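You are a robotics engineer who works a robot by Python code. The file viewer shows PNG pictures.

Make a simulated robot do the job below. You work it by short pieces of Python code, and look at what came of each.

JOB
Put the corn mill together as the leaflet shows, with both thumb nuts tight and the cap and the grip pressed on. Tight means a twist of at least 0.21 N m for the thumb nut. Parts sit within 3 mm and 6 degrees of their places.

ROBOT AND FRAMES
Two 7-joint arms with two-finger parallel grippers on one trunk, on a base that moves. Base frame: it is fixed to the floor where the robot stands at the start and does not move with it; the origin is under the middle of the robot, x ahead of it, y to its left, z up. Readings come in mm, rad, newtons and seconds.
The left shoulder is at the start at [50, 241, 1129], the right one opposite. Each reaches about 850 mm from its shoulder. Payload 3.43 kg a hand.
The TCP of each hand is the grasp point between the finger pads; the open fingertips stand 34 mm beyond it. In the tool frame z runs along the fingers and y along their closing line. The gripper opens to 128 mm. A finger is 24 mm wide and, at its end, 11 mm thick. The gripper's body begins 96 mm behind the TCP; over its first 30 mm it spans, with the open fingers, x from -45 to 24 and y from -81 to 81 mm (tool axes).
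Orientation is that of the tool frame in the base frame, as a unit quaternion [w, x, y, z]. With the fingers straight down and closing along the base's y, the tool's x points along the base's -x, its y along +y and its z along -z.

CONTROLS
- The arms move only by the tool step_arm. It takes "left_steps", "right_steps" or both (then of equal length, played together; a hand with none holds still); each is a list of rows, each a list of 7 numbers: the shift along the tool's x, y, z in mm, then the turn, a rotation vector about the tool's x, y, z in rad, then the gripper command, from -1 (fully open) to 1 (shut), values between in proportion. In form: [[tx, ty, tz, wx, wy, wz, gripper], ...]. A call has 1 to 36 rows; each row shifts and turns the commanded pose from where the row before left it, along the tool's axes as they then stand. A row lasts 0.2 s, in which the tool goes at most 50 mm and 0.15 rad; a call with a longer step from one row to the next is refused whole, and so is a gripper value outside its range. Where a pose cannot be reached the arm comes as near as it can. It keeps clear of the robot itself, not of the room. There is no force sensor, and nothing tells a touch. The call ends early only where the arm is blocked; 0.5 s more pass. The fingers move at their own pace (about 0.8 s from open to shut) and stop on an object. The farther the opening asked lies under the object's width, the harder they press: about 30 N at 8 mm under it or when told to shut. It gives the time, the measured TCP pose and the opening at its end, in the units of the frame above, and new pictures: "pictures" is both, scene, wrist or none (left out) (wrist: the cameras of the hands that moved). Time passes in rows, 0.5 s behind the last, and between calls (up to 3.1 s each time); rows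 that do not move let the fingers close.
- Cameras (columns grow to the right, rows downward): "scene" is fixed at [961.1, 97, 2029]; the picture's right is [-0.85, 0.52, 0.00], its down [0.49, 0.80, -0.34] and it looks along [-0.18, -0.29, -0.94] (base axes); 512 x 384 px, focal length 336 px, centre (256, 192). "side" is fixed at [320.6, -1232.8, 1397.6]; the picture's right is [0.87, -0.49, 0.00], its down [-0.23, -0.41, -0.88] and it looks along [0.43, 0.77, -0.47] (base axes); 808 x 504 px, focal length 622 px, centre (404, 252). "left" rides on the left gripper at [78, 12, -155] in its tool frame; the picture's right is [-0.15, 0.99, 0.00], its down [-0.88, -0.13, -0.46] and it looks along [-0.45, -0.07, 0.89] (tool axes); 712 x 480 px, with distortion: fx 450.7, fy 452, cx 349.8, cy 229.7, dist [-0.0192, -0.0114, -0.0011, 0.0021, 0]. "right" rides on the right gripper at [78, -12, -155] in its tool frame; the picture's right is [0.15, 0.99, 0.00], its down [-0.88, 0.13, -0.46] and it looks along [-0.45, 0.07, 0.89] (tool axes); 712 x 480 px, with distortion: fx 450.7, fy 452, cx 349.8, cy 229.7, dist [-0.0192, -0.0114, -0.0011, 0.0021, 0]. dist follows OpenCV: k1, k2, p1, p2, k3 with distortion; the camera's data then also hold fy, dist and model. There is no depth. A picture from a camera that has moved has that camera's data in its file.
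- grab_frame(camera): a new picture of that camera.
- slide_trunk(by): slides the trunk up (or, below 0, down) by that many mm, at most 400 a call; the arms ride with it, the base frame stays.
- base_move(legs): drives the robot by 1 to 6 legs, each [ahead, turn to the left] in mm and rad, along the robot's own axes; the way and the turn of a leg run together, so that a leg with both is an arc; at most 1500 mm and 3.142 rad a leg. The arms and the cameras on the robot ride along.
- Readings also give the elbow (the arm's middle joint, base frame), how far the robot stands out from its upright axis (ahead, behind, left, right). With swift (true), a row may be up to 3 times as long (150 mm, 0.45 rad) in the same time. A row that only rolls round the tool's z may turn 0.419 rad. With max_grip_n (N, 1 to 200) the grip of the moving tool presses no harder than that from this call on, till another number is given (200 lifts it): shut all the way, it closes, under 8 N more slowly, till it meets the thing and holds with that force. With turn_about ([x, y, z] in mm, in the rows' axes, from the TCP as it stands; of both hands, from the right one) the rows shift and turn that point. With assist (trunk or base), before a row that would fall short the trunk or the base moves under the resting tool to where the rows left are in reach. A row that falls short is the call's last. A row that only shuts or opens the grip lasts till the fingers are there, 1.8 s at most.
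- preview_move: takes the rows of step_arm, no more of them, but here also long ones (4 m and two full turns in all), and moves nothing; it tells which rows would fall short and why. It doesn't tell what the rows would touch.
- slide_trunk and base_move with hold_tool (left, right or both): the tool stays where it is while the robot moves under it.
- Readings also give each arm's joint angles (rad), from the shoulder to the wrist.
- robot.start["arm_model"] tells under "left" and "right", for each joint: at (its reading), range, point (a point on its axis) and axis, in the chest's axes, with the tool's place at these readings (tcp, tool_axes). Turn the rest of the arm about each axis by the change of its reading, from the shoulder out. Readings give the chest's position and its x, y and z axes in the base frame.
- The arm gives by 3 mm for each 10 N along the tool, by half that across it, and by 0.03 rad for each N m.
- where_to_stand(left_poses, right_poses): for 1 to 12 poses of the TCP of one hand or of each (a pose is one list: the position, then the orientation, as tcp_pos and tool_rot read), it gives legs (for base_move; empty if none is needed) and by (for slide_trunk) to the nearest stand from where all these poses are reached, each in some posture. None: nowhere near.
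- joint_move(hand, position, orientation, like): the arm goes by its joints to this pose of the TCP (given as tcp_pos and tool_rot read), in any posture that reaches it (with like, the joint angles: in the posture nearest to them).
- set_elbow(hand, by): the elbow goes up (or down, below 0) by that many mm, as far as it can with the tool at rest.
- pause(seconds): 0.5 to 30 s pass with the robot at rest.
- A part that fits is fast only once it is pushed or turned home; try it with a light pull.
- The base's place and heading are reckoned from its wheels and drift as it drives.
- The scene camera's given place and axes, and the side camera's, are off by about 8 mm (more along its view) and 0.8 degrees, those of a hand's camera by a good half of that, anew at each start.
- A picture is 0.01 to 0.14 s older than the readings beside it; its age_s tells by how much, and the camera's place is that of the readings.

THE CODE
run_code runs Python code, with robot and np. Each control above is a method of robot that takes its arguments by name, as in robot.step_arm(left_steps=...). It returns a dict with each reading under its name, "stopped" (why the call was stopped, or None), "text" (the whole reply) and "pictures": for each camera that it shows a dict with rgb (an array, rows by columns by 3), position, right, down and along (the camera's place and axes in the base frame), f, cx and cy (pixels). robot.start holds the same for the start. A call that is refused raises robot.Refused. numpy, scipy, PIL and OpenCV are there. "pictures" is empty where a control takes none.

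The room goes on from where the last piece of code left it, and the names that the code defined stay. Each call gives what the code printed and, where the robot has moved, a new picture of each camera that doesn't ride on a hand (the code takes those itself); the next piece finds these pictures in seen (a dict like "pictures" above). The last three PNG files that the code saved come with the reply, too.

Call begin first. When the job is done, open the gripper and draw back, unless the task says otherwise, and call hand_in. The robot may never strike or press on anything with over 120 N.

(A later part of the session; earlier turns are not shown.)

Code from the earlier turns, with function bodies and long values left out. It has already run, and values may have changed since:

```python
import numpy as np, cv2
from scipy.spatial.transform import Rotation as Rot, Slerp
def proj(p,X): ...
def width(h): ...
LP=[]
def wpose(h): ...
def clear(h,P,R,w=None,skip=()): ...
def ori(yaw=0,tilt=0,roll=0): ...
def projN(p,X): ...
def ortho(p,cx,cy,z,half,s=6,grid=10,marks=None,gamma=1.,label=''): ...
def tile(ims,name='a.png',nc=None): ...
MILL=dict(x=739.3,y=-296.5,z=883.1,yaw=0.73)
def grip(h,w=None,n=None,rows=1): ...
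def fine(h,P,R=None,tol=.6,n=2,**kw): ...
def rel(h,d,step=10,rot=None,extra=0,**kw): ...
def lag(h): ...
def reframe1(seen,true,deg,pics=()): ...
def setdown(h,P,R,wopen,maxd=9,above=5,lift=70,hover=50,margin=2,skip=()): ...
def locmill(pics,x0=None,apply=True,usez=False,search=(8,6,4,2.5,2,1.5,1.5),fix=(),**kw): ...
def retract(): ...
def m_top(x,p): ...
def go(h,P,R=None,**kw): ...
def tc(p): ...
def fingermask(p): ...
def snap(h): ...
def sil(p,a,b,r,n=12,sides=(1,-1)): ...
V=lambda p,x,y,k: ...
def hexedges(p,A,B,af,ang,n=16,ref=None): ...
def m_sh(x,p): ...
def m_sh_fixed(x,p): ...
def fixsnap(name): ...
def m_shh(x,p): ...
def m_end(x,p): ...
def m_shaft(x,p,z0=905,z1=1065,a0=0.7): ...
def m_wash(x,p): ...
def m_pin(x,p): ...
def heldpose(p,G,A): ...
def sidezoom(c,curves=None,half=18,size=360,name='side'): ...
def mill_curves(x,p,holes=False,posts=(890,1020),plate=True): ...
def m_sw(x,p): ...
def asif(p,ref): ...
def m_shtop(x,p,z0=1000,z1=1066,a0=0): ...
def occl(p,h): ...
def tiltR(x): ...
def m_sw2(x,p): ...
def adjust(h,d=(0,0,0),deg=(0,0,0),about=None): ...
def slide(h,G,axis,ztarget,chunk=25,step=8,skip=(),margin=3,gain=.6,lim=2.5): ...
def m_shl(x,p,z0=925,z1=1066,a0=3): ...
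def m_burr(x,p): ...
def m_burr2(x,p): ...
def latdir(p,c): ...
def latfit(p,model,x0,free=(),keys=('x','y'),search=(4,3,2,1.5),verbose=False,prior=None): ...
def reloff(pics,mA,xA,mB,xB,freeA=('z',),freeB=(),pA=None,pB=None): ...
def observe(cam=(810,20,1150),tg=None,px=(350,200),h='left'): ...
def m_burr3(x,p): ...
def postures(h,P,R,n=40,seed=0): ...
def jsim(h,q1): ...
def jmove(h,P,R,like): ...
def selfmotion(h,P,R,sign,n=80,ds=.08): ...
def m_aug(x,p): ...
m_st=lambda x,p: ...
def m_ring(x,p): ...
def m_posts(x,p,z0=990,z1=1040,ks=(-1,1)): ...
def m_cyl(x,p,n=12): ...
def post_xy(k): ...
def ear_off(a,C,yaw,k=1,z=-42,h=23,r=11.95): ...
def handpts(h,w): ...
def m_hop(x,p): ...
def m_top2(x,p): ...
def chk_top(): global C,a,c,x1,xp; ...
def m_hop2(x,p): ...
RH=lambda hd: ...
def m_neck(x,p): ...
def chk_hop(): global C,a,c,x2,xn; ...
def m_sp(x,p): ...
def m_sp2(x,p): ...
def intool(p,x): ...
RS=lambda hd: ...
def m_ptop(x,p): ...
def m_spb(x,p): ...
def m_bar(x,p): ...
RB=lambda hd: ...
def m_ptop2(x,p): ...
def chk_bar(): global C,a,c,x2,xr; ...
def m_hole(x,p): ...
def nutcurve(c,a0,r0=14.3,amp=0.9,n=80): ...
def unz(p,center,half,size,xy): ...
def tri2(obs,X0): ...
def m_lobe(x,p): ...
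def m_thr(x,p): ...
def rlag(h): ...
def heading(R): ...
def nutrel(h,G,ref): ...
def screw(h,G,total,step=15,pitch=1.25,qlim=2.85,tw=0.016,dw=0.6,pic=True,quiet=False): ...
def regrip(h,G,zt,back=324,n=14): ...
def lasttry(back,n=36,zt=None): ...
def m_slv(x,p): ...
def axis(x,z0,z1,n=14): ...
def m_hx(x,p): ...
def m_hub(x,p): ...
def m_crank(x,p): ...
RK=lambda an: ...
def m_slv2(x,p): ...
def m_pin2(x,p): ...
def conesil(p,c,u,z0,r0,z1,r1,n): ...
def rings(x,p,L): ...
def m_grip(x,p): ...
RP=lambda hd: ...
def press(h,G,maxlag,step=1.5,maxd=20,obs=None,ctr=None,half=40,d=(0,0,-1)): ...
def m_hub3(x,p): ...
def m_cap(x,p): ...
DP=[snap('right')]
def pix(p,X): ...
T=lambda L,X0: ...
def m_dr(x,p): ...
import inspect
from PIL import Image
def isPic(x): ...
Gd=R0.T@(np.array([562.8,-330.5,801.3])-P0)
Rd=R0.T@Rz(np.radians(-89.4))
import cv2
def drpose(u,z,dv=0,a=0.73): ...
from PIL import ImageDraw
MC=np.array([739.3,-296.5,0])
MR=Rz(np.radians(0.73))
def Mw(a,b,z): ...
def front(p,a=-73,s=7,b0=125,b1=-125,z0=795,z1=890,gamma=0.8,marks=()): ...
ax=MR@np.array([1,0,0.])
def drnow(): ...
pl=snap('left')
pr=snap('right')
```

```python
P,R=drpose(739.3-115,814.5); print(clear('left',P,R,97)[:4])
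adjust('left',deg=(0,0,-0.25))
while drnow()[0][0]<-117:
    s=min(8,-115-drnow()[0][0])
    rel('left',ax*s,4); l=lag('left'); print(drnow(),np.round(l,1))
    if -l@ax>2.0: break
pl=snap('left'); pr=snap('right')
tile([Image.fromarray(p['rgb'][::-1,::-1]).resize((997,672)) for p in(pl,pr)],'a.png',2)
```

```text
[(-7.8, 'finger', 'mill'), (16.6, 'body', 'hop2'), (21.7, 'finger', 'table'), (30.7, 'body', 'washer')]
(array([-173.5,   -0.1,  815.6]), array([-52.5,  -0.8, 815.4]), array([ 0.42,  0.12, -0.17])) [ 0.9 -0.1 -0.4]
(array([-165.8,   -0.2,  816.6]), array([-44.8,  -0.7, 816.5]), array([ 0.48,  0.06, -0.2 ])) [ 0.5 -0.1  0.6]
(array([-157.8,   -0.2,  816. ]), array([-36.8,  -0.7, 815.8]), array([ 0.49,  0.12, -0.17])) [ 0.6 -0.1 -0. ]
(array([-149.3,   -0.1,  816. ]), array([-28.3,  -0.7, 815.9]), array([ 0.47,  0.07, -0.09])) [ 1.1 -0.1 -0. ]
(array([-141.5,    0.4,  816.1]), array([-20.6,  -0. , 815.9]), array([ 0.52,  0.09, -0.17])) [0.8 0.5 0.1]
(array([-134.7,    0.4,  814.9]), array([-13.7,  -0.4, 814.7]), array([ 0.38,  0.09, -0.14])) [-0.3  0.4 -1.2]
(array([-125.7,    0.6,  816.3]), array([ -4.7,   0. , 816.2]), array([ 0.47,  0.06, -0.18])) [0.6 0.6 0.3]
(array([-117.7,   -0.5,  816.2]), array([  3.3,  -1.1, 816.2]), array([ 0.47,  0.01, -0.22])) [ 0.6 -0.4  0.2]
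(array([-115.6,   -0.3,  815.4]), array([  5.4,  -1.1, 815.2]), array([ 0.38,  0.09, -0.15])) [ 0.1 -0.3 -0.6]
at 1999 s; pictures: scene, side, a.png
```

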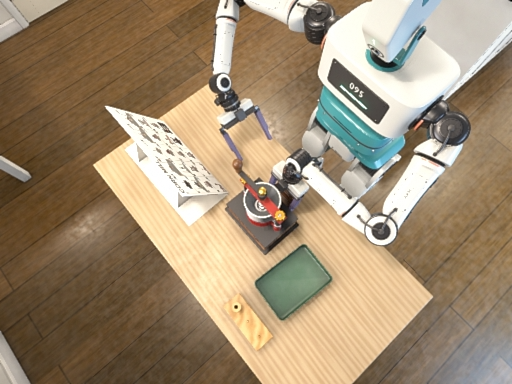

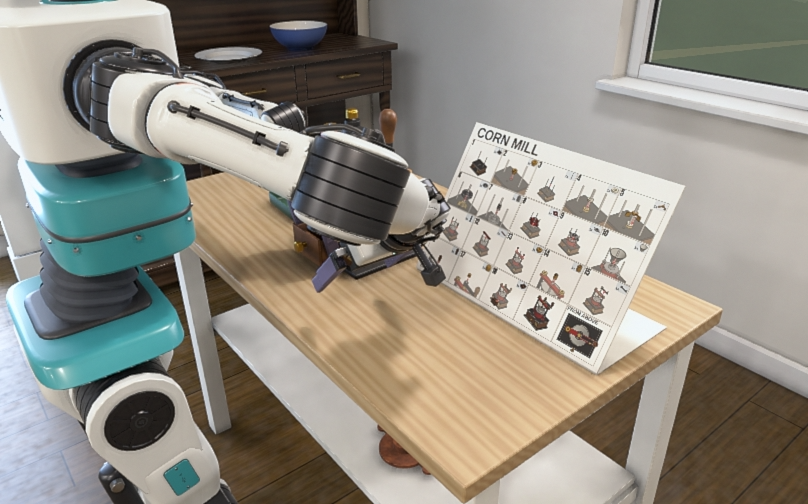

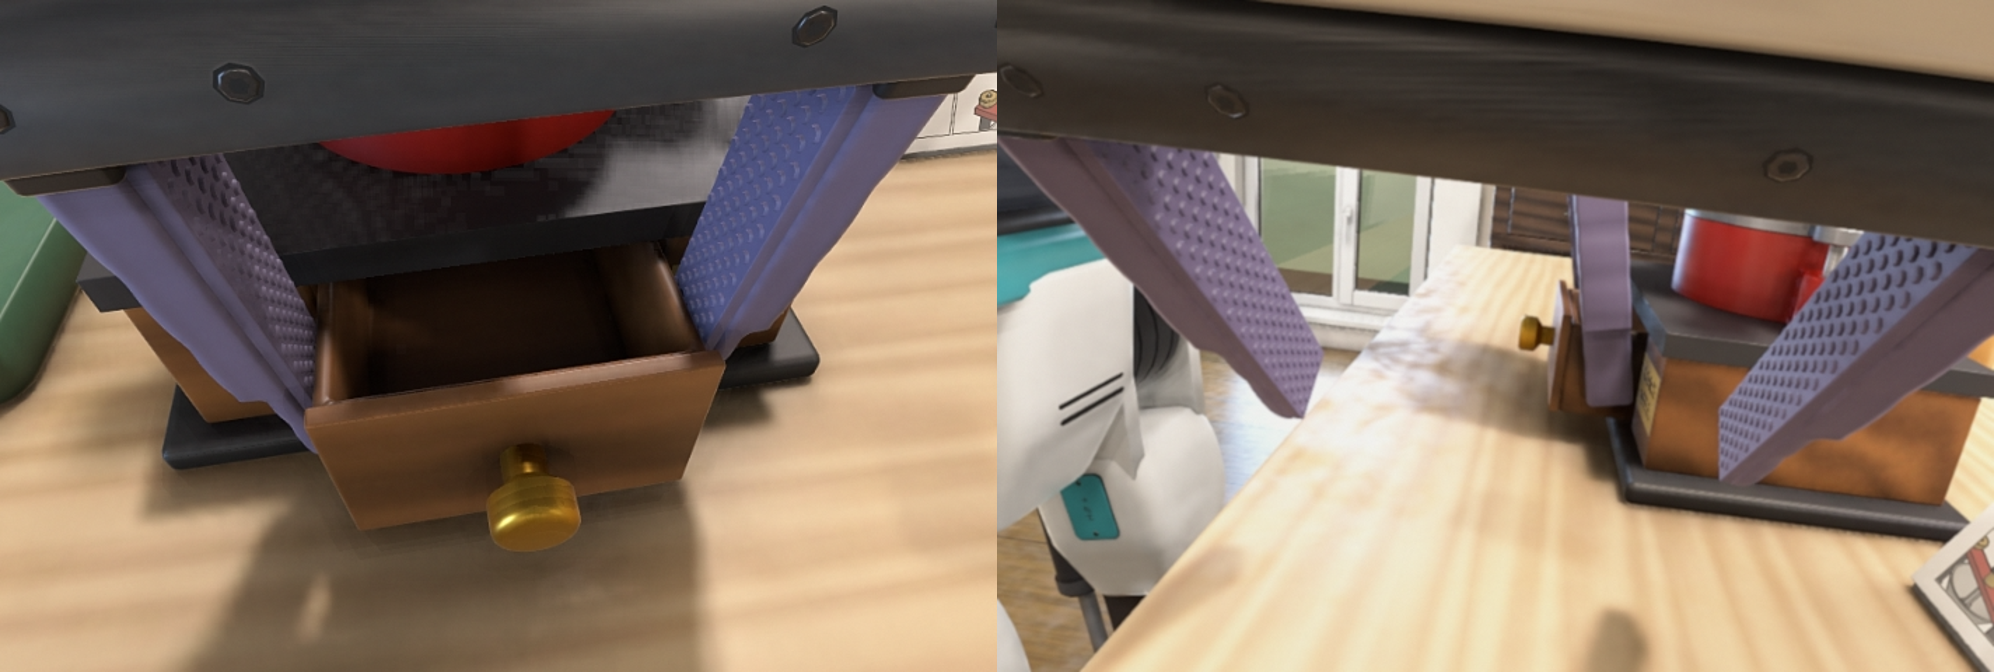

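```python
for i in range(4):
    rel('left',(0,0,-1.3),3); print(drnow(),np.round(lag('left'),1))
pa=snap('left')
grip('left',None,6); grip('left',112,6); print(width('left'))
pb=snap('left'); pr=snap('right')
tile([Image.fromarray(p['rgb'][::-1,::-1]) for p in(pa,pb,pr)],'a.png',2)
```

```text
(array([-114.4,    0.3,  815. ]), array([  6.6,  -0.2, 814.8]), array([ 0.49,  0.1 , -0.15])) [1.3 0.3 0.3]
(array([-115.5,    0.4,  812.4]), array([  5.5,  -0.2, 812.2]), array([ 0.48,  0.11, -0.17])) [ 0.2  0.4 -1. ]
(array([-115.3,    0.5,  812. ]), array([  5.7,   0. , 812. ]), array([ 0.49, -0.02, -0.06])) [ 0.3  0.5 -0.1]
(array([-115.3,    0.5,  812. ]), array([  5.7,   0. , 812.1]), array([ 0.49, -0.02, -0.06])) [0.3 0.5 1.2]
111.7
at 2003 s; pictures: scene, side, a.png
```

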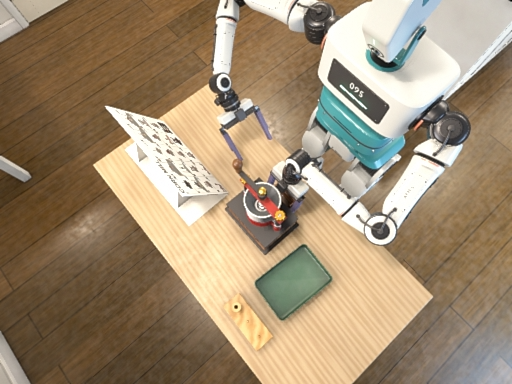

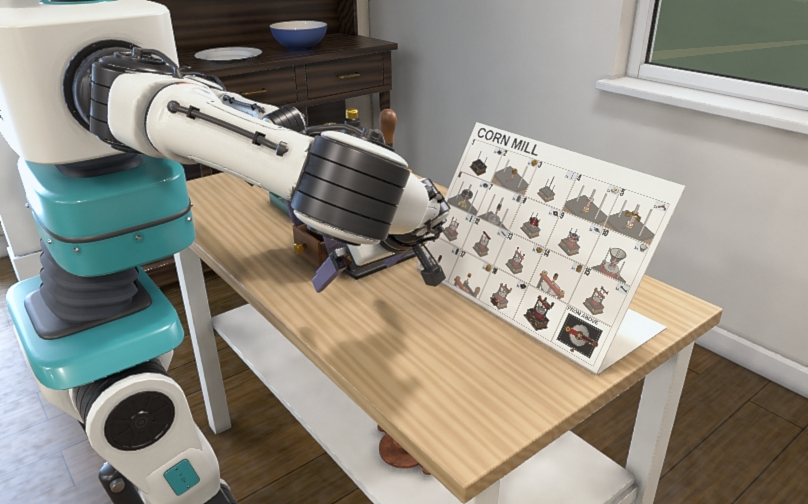

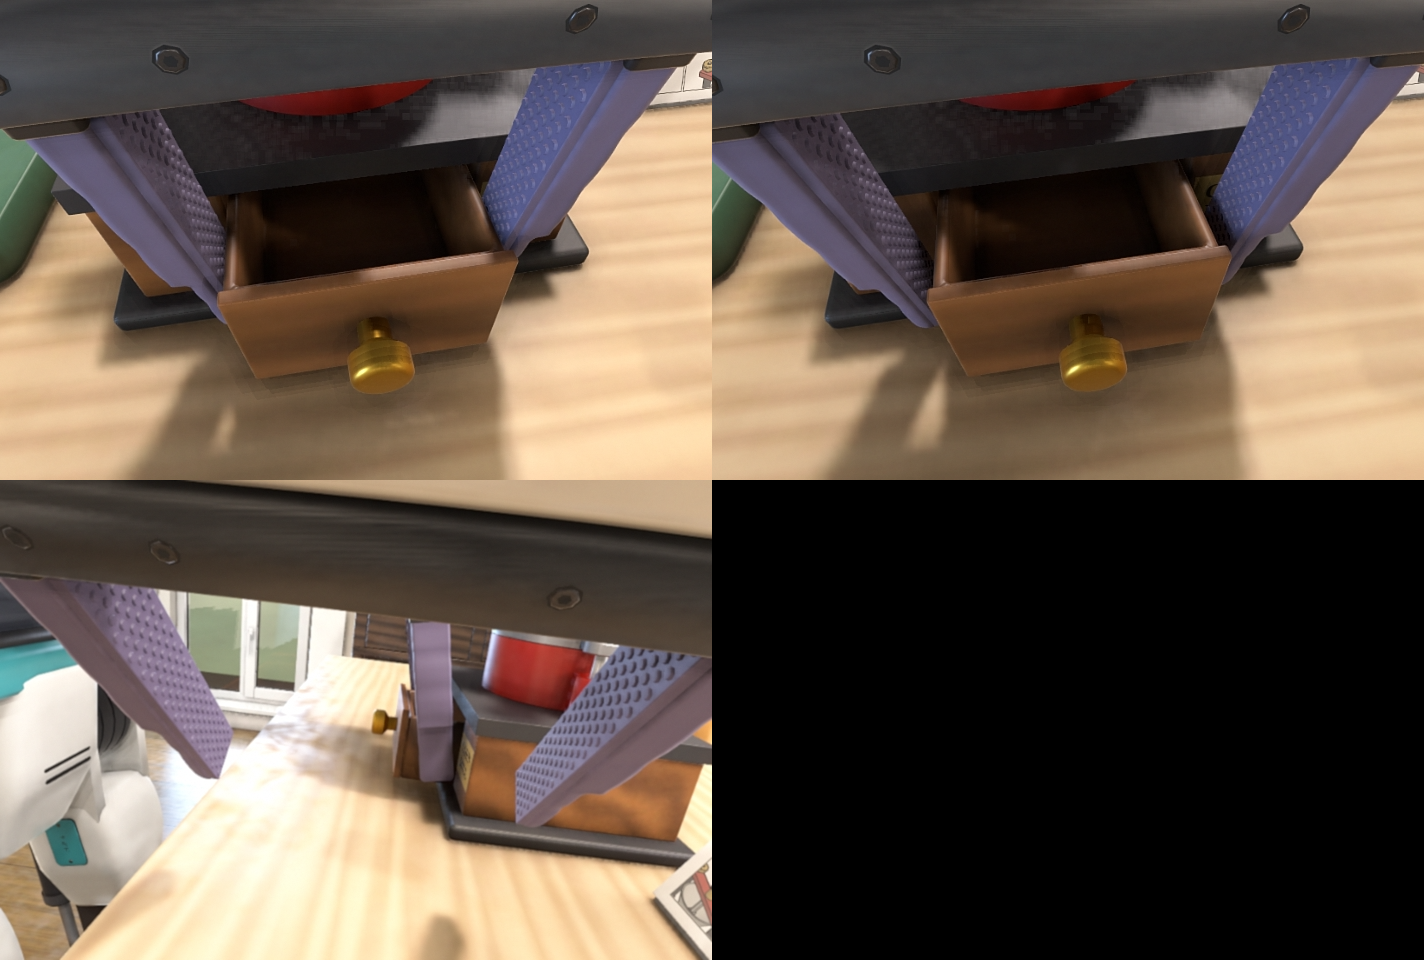

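```python
rel('left',-ax*82+np.array([0,0,12]),10)
pl=snap('left'); pr=snap('right')
print(np.round(MR.T@(wpose('left')[0]-MC),1))
front(pl,a=-121.3,b0=90,b1=-90,s=8).save('a.png')
def side(p,b=0,s=8,a0=-170,a1=-50,z0=795,z1=890,gamma=0.8):
    As=np.arange(a0,a1,1/s); zs=np.arange(z1,z0,-1/s)
    A,Z=np.meshgrid(As,zs)
    pts=np.stack([A.ravel(),np.full(A.size,b),Z.ravel()],1)@MR.T+MC
    uv=np.array(projN(p,pts)).reshape(A.shape+(2,)).astype(np.float32)
    im=cv2.remap(p['rgb'],uv[...,0],uv[...,1],cv2.INTER_CUBIC)
    im=(255*(im/255.)**gamma).astype(np.uint8); im=Image.fromarray(im); d=ImageDraw.Draw(im)
    for a in range(int(a0),int(a1),10):
        x=(a-a0)*s; d.line([(x,0),(x,12)],fill=(0,255,0)); d.text((x+2,12),str(a),fill=(0,160,0))
        for z in range(800,z1,10): y=(z1-z)*s; d.ellipse([x-1,y-1,x+1,y+1],fill=(0,255,0))
    for z in range(800,z1,10): d.text((2,(z1-z)*s),str(z),fill=(0,160,0))
    return im
tile([side(pr,0),side(pr,-49)],'b.png',2)
Image.fromarray(pl['rgb'][::-1,::-1]).resize((1424,960)).save('c.png')
```

```text
[-179.4   -0.5  866.8]
at 2005 s; pictures: scene, side, a.png, b.png, c.png
```

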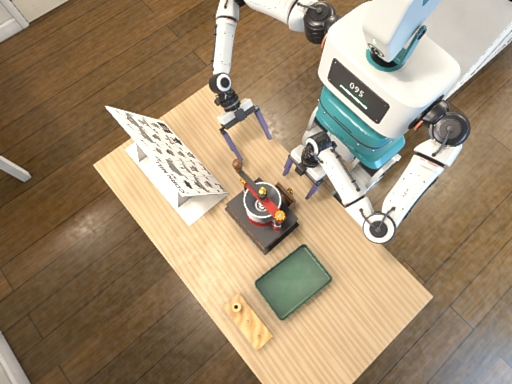

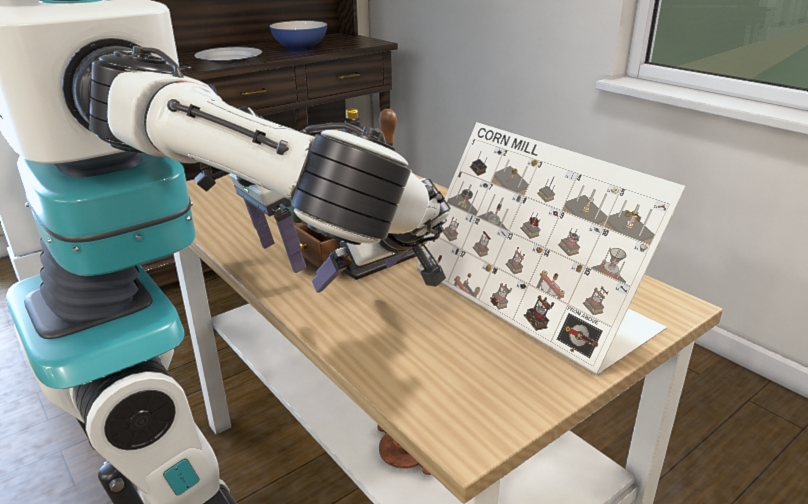

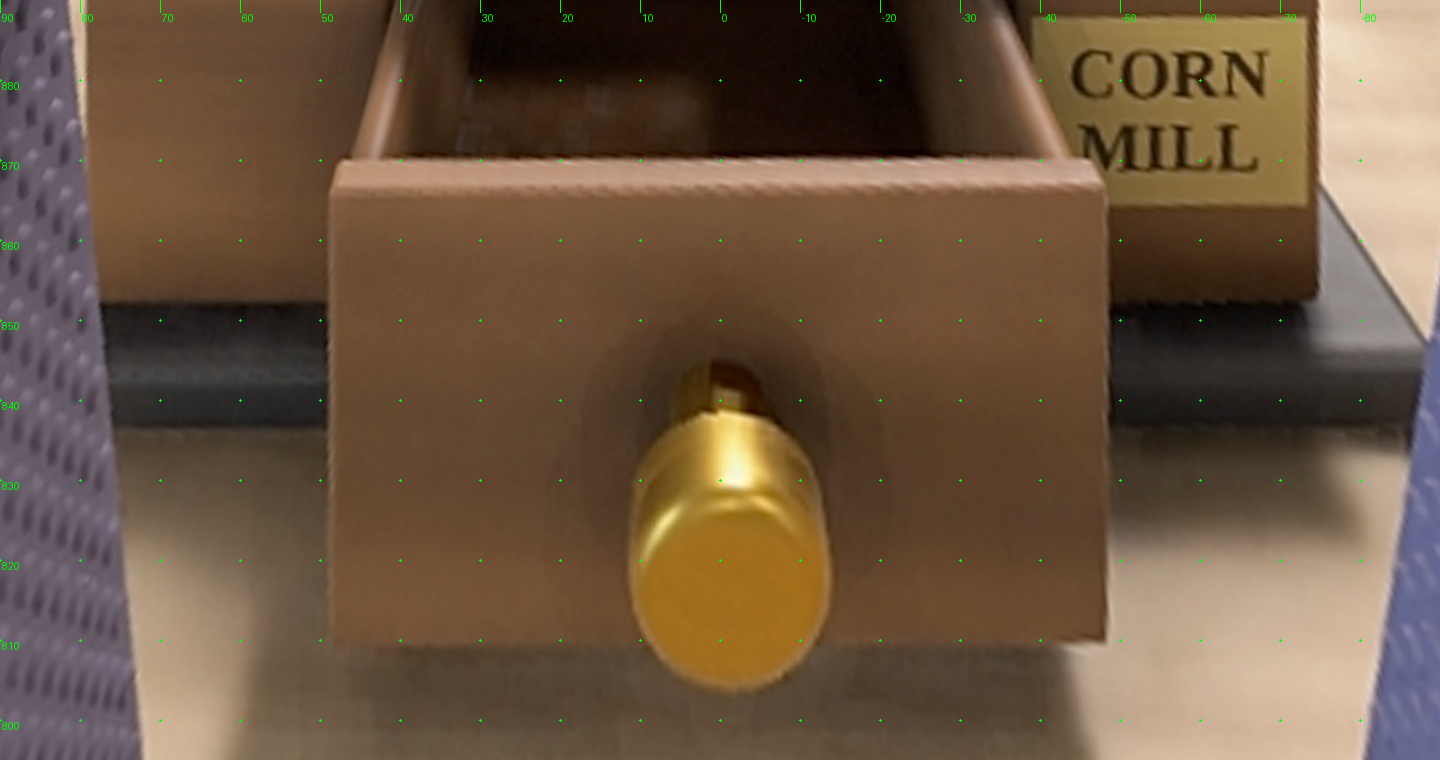

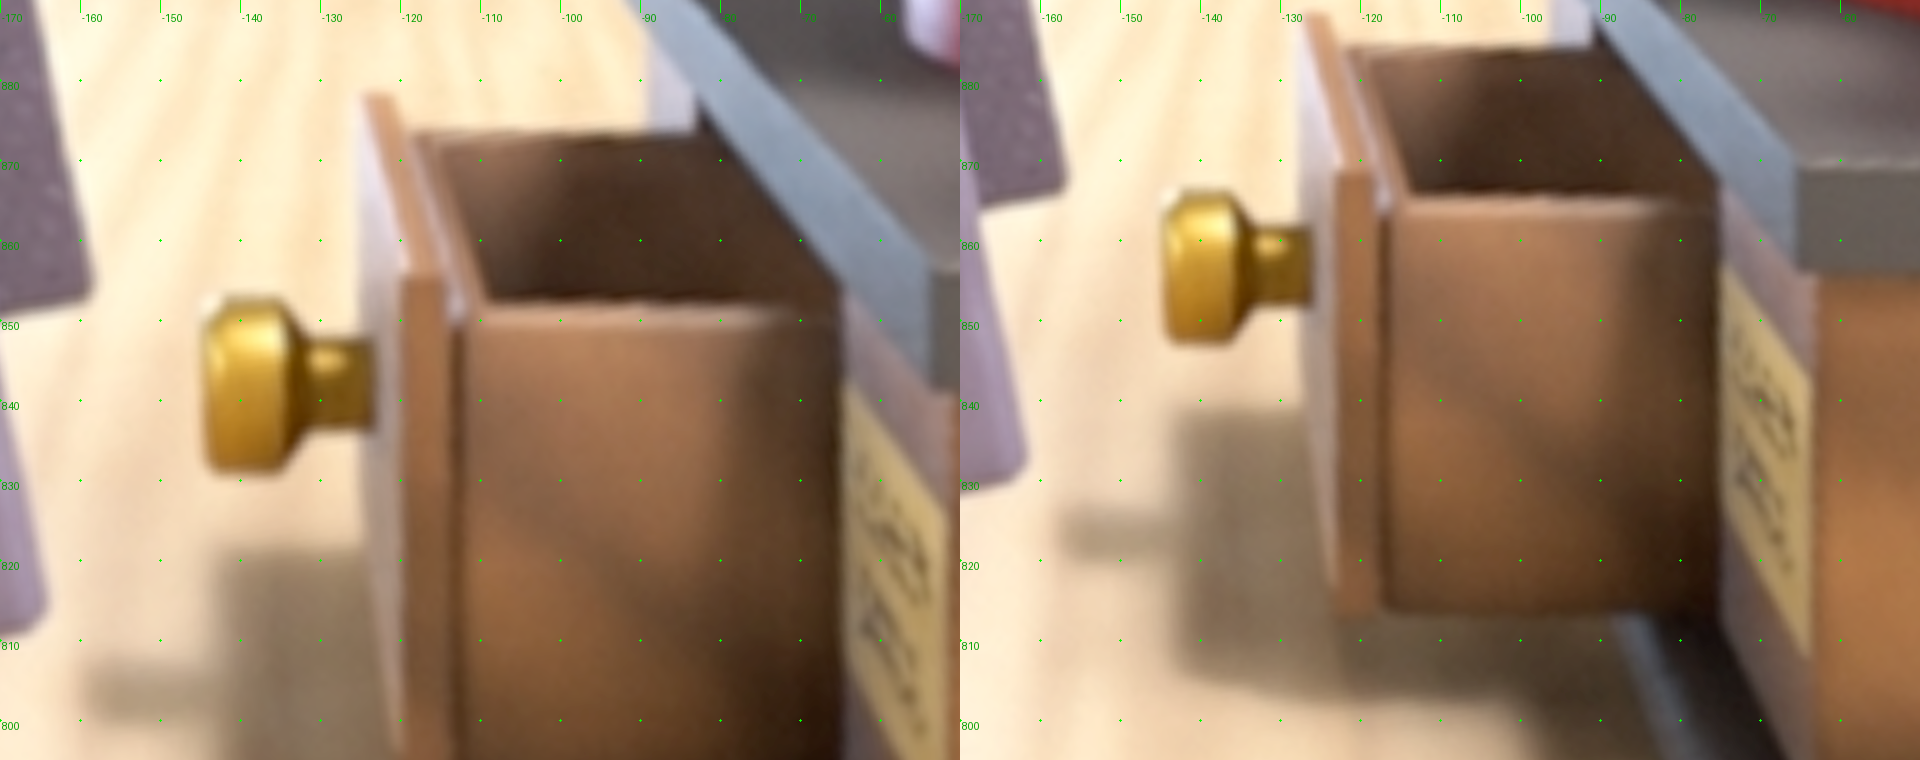

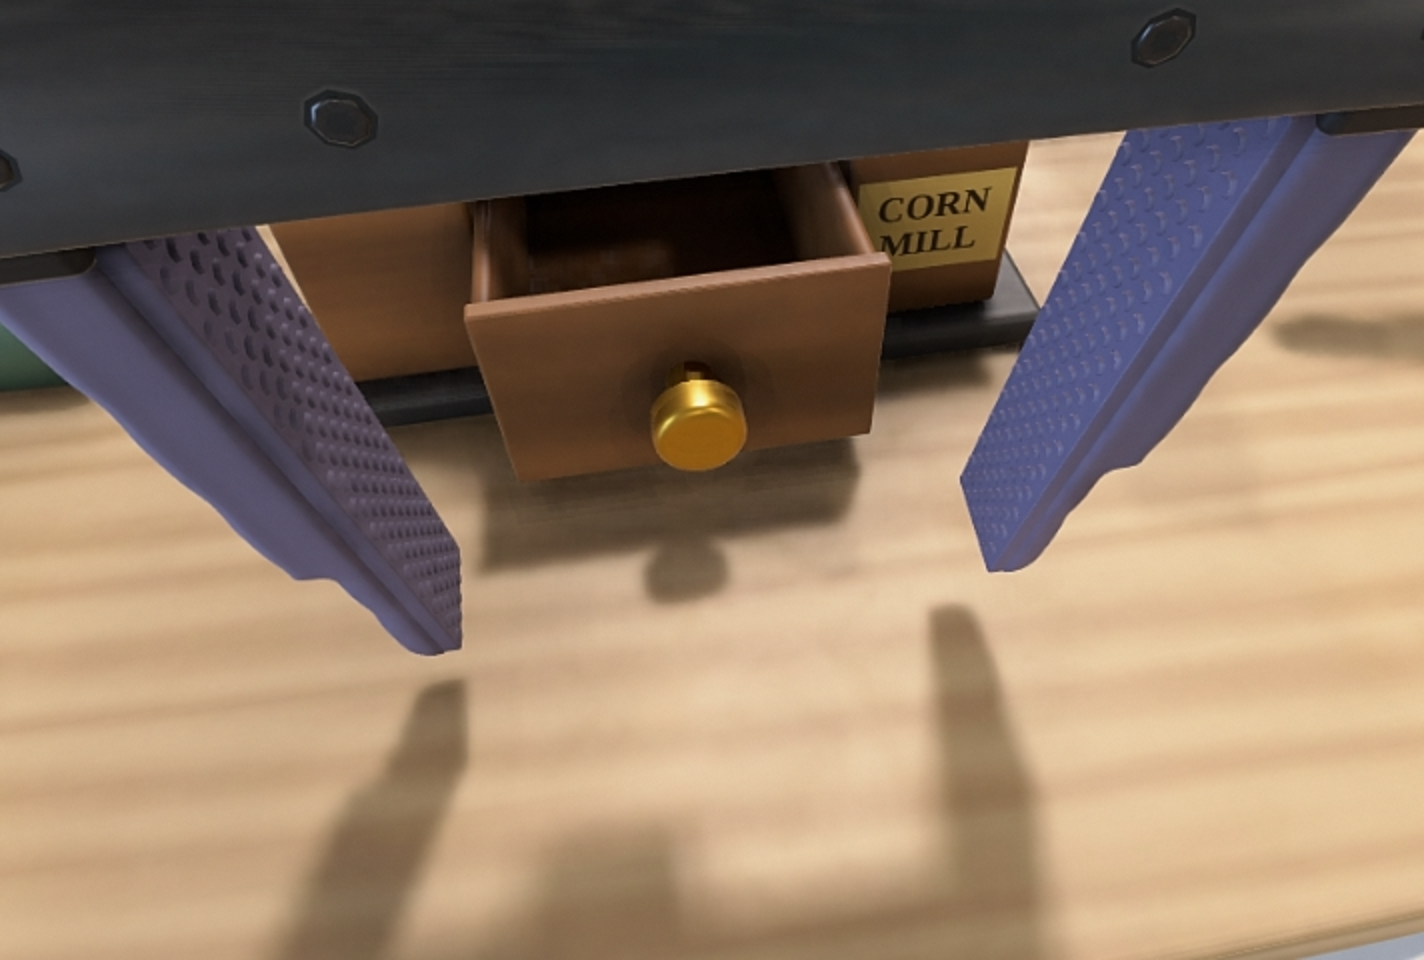

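```python
grip('left',10,20); grip('left',None,6); print(width('left'))
Rp=ori(0.73,12)
fine('left',Mw(-170,0,868.5),Rp,n=1,margin=3)
def tcpm(): return np.round(MR.T@(wpose('left')[0]-MC),1)
print(tcpm(), clear('left',Mw(-112,0,868.5),Rp,0)[:3])
ims=[side(snap('right'),0,s=5)]
for i in range(11):
    rel('left',ax*4,2); l=lag('left'); print(tcpm(),np.round(l,1))
    if -l@ax>2: break
pr=snap('right'); pl=snap('left')
ims+=[side(pr,0,s=5),side(pr,-49,s=5)]
tile(ims,'a.png',3)
Image.fromarray(pl['rgb'][::-1,::-1]).resize((1068,720)).save('c.png')
```

```text
0.0
[-168.9    0.6  868.4] [(8.0, 'finger', 'mill'), (29.7, 'body', 'hop2'), (31.4, 'finger', 'table')]
[-165.7    0.4  868. ] [ 0.3  0.4 -0.5]
[-161.5   -0.5  867.3] [ 0.5 -0.5 -1.2]
[-156.8    0.   868.2] [ 1.2  0.1 -0.3]
[-152.9    1.1  866.7] [ 1.1  1.1 -1.8]
[-148.9   -0.   868. ] [ 1.1 -0.  -0.5]
[-145.2    0.4  868.3] [ 0.8  0.5 -0.2]
[-141.1    1.   867.3] [ 0.9  1.  -1.2]
[-137.2    0.6  866.7] [ 0.8  0.6 -1.8]
[-132.8    0.4  867.6] [ 1.2  0.4 -0.9]
[-128.9    1.4  866.1] [ 1.   1.4 -2.4]
[-124.6   -0.   867.5] [ 1.5 -0.  -1. ]
at 2021 s; pictures: scene, side, a.png, c.png
```

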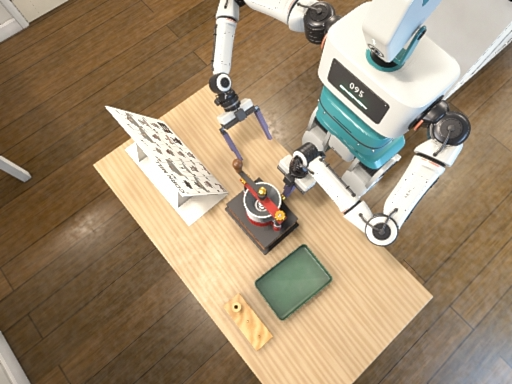

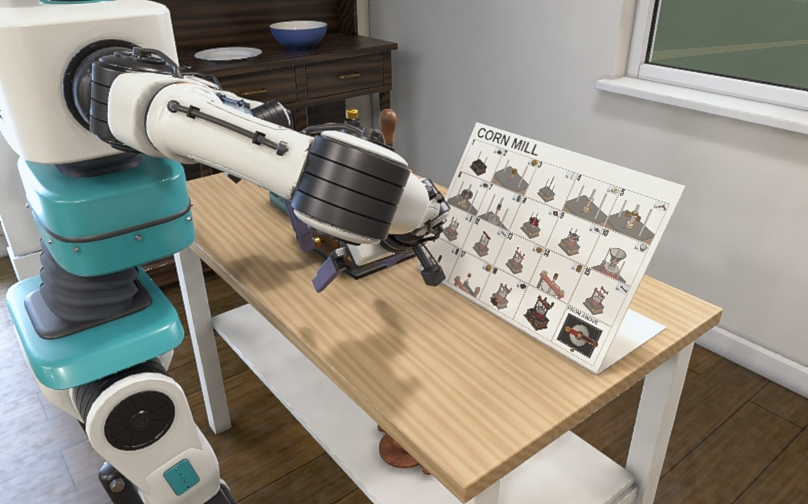

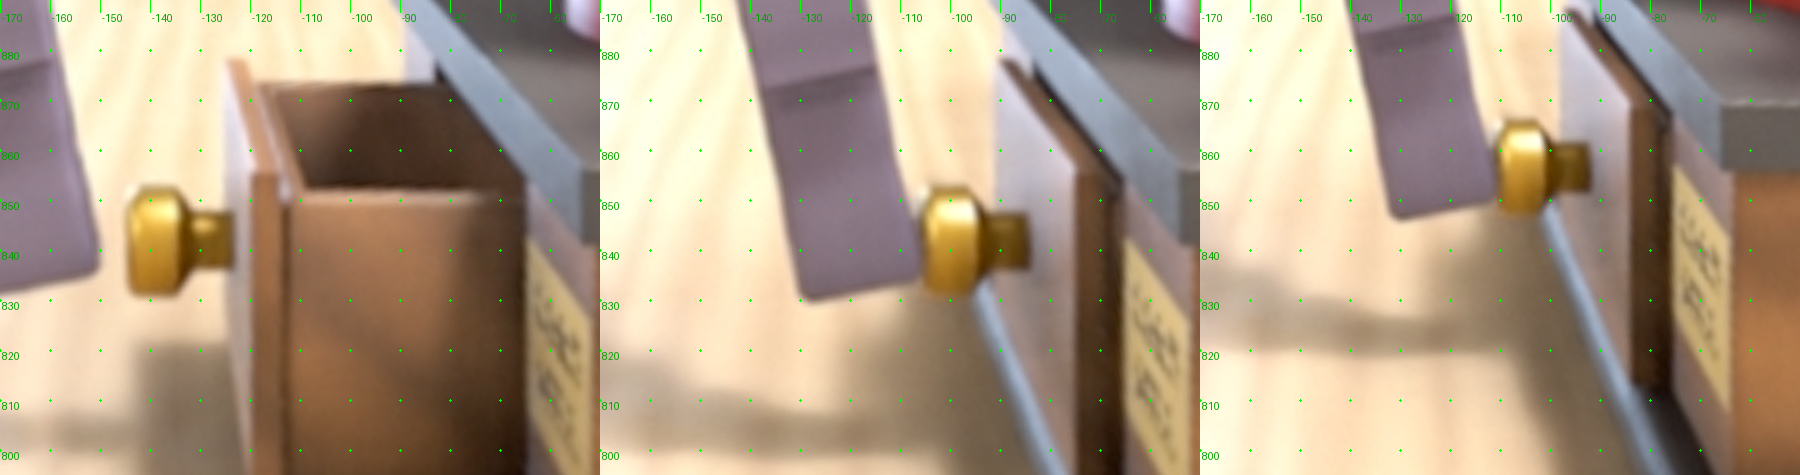

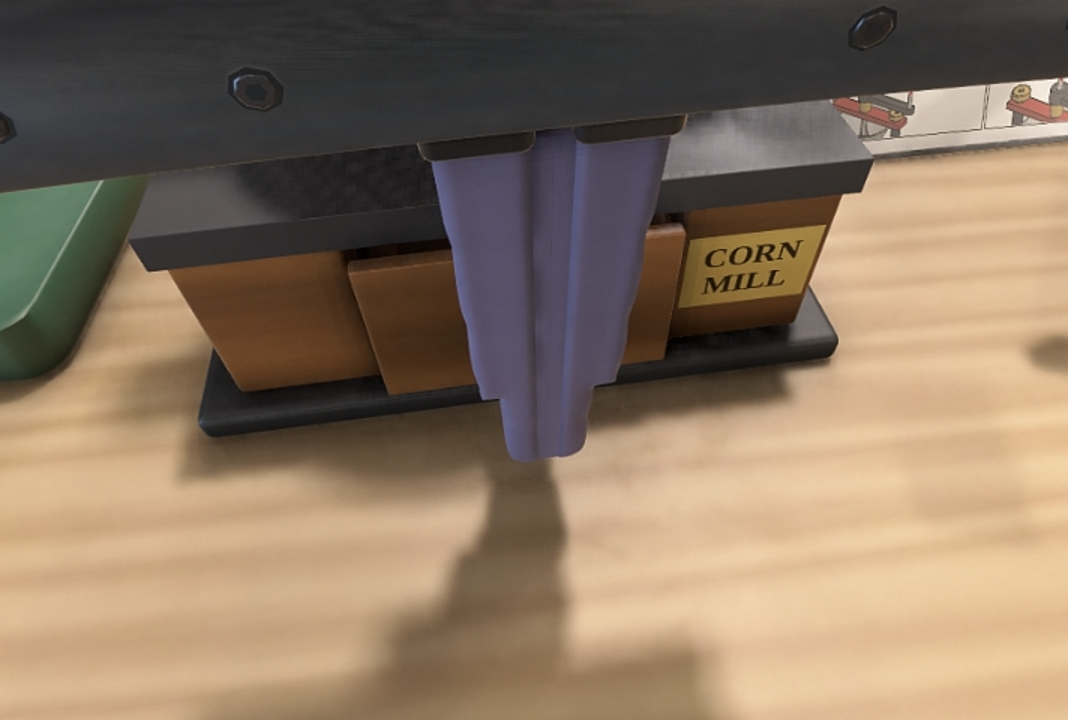

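```python
def patch(p,a0,a1,z0,z1,b,s=8):
    As=np.arange(a0,a1,1/s); zs=np.arange(z1,z0,-1/s); A,Z=np.meshgrid(As,zs)
    pts=np.stack([A.ravel(),np.full(A.size,b),Z.ravel()],1)@MR.T+MC
    uv=np.array(projN(pr0,pts)).reshape(A.shape+(2,)).astype(np.float32)
    return cv2.remap(p['rgb'],uv[...,0],uv[...,1],cv2.INTER_CUBIC).astype(np.float32)
pr0=pr
Tk=patch(pr0,-103,-90,840,856,0); Tm=patch(pr0,-90,-55,800,850,-100)
def track(p):
    I=patch(p,-108,-70,836,860,0); r=cv2.matchTemplate(I,Tk,cv2.TM_CCOEFF_NORMED); y,x=np.unravel_index(r.argmax(),r.shape)
    k=(x/8-5,4-y/8,round(float(r.max()),2))
    I=patch(p,-95,-50,796,854,-100); r=cv2.matchTemplate(I,Tm,cv2.TM_CCOEFF_NORMED); y,x=np.unravel_index(r.argmax(),r.shape)
    return k,(x/8-5,4-y/8,round(float(r.max()),2))
print(track(pr0))
hist=[];ims=[]
for i in range(13):
    rel('left',ax*1.0,2); l=lag('left'); p=snap('right'); t=track(p); hist.append(t[0][0]); print(i+1,tcpm(),np.round(l,1),t)
    if i>=7: ims.append(side(p,-49,s=5,a0=-130,a1=-50))
    if -l@ax>1.2 or t[1][0]>0.4 or t[0][0]>=10.5 or (len(hist)>3 and hist[-1]-hist[-3]<0.25): break
tile(ims or [side(p,-49)],'a.png',5)
pl=snap('left'); front(pl).save('b.png')
```

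```text
((np.float64(0.0), np.float64(0.0), 1.0), (np.float64(0.0), np.float64(0.0), 1.0))
1 [-124.1   -0.7  867.7] [ 0.9 -0.7 -0.8] ((np.float64(0.375), np.float64(0.0), 1.0), (np.float64(0.0), np.float64(0.0), 1.0))
2 [-124.4    0.   867.4] [-0.4  0.  -1.1] ((np.float64(0.875), np.float64(0.0), 0.99), (np.float64(0.0), np.float64(0.0), 1.0))
3 [-121.9    1.1  867.9] [ 1.1  1.1 -0.6] ((np.float64(2.0), np.float64(0.0), 0.99), (np.float64(0.0), np.float64(0.0), 1.0))
4 [-121.6    0.5  866.9] [ 0.4  0.6 -1.6] ((np.float64(3.5), np.float64(0.0), 0.99), (np.float64(0.0), np.float64(0.0), 1.0))
5 [-119.6    1.3  867. ] [ 1.4  1.3 -1.5] ((np.float64(5.0), np.float64(0.0), 0.98), (np.float64(0.125), np.float64(0.0), 0.99))
6 [-118.9    0.6  867.8] [ 1.1  0.6 -0.7] ((np.float64(6.0), np.float64(0.0), 0.97), (np.float64(0.125), np.float64(0.0), 0.98))
7 [-118.6    0.2  867.5] [ 0.4  0.2 -1. ] ((np.float64(6.25), np.float64(0.125), 0.96), (np.float64(0.25), np.float64(-0.125), 0.98))
8 [-118.6    0.2  867.6] [-0.6  0.2 -0.9] ((np.float64(6.375), np.float64(0.125), 0.96), (np.float64(0.25), np.float64(-0.125), 0.98))
9 [-118.5    0.6  867.3] [-1.5  0.6 -1.2] ((np.float64(6.5), np.float64(0.0), 0.96), (np.float64(0.375), np.float64(-0.25), 0.98))
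at 2026 s; pictures: scene, side, a.png, b.png
```

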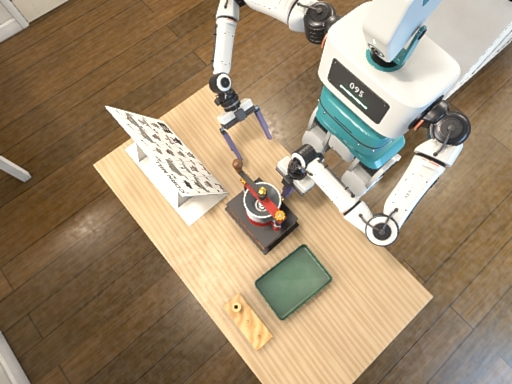

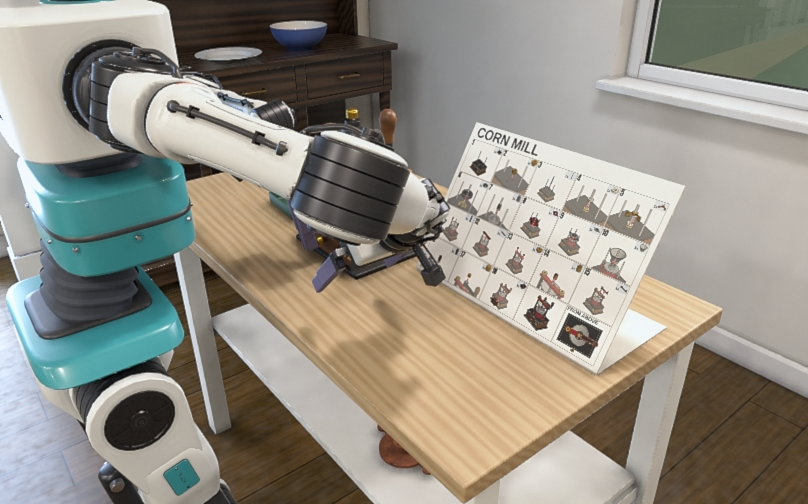

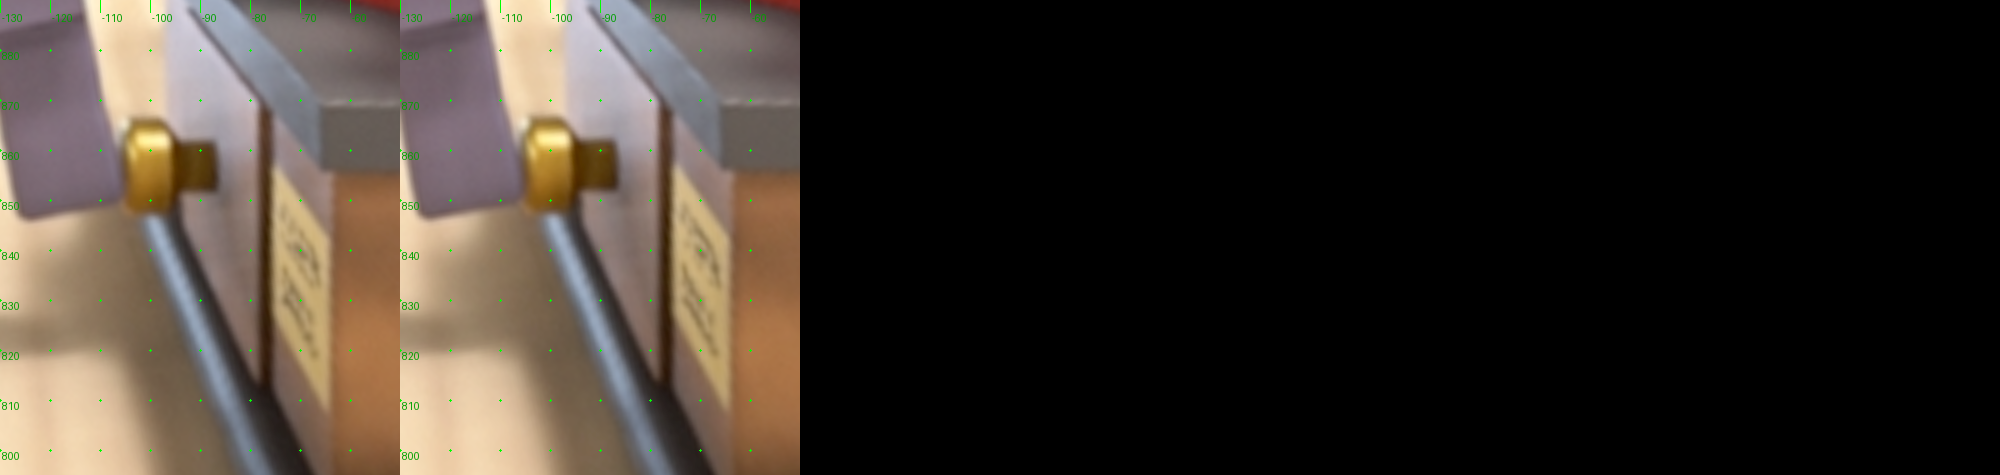

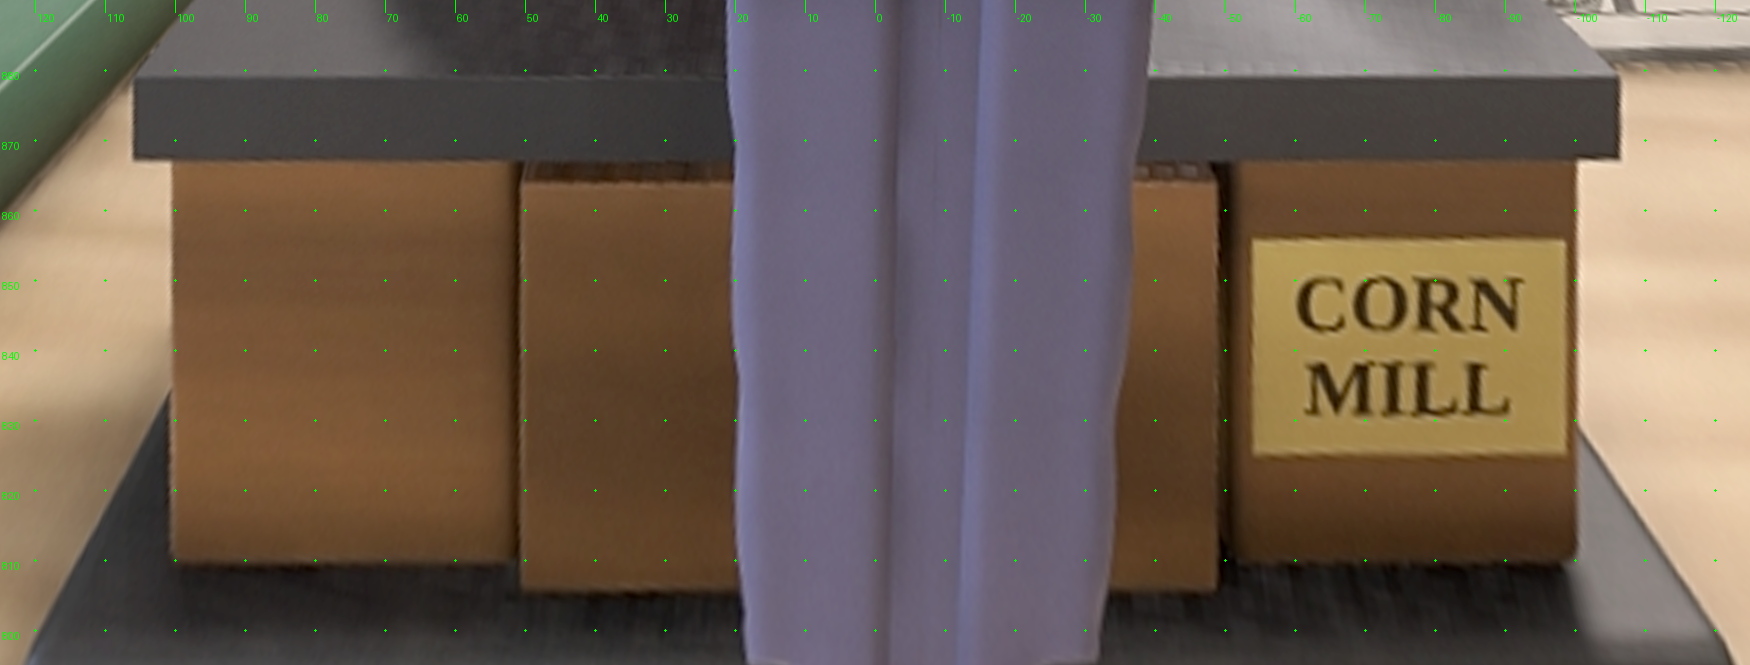

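```python
rel('left',-ax*4,2); rel('left',-ax*25,10)
pr=snap('right'); print(track(pr))
img=np.ascontiguousarray(LP[3]['rgb'][::-1,::-1])
c=Image.fromarray(img).crop((325,352,455,468)).resize((130*10,116*10),Image.BICUBIC); c.save('a.png')
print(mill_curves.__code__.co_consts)
for cv in mill_curves(MILL,pl)[:6]:
    cv=np.array(cv[0] if isinstance(cv,tuple) else cv); print(np.round((cv[[0,-1]]-MC)@MR,1).tolist())
```

```text
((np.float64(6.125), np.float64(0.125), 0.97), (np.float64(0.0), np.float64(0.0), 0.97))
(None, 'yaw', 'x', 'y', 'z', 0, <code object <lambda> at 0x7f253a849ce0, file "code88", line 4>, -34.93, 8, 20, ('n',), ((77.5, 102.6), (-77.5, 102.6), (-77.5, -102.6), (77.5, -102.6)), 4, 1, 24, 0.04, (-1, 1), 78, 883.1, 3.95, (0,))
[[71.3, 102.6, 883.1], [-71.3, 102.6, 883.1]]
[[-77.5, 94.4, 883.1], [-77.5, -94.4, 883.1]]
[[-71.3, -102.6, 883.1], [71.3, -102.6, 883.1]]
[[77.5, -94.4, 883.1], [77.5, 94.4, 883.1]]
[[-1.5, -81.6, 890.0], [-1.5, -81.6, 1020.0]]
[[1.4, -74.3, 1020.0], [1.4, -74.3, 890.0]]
at 2028 s; pictures: scene, side, a.png
```

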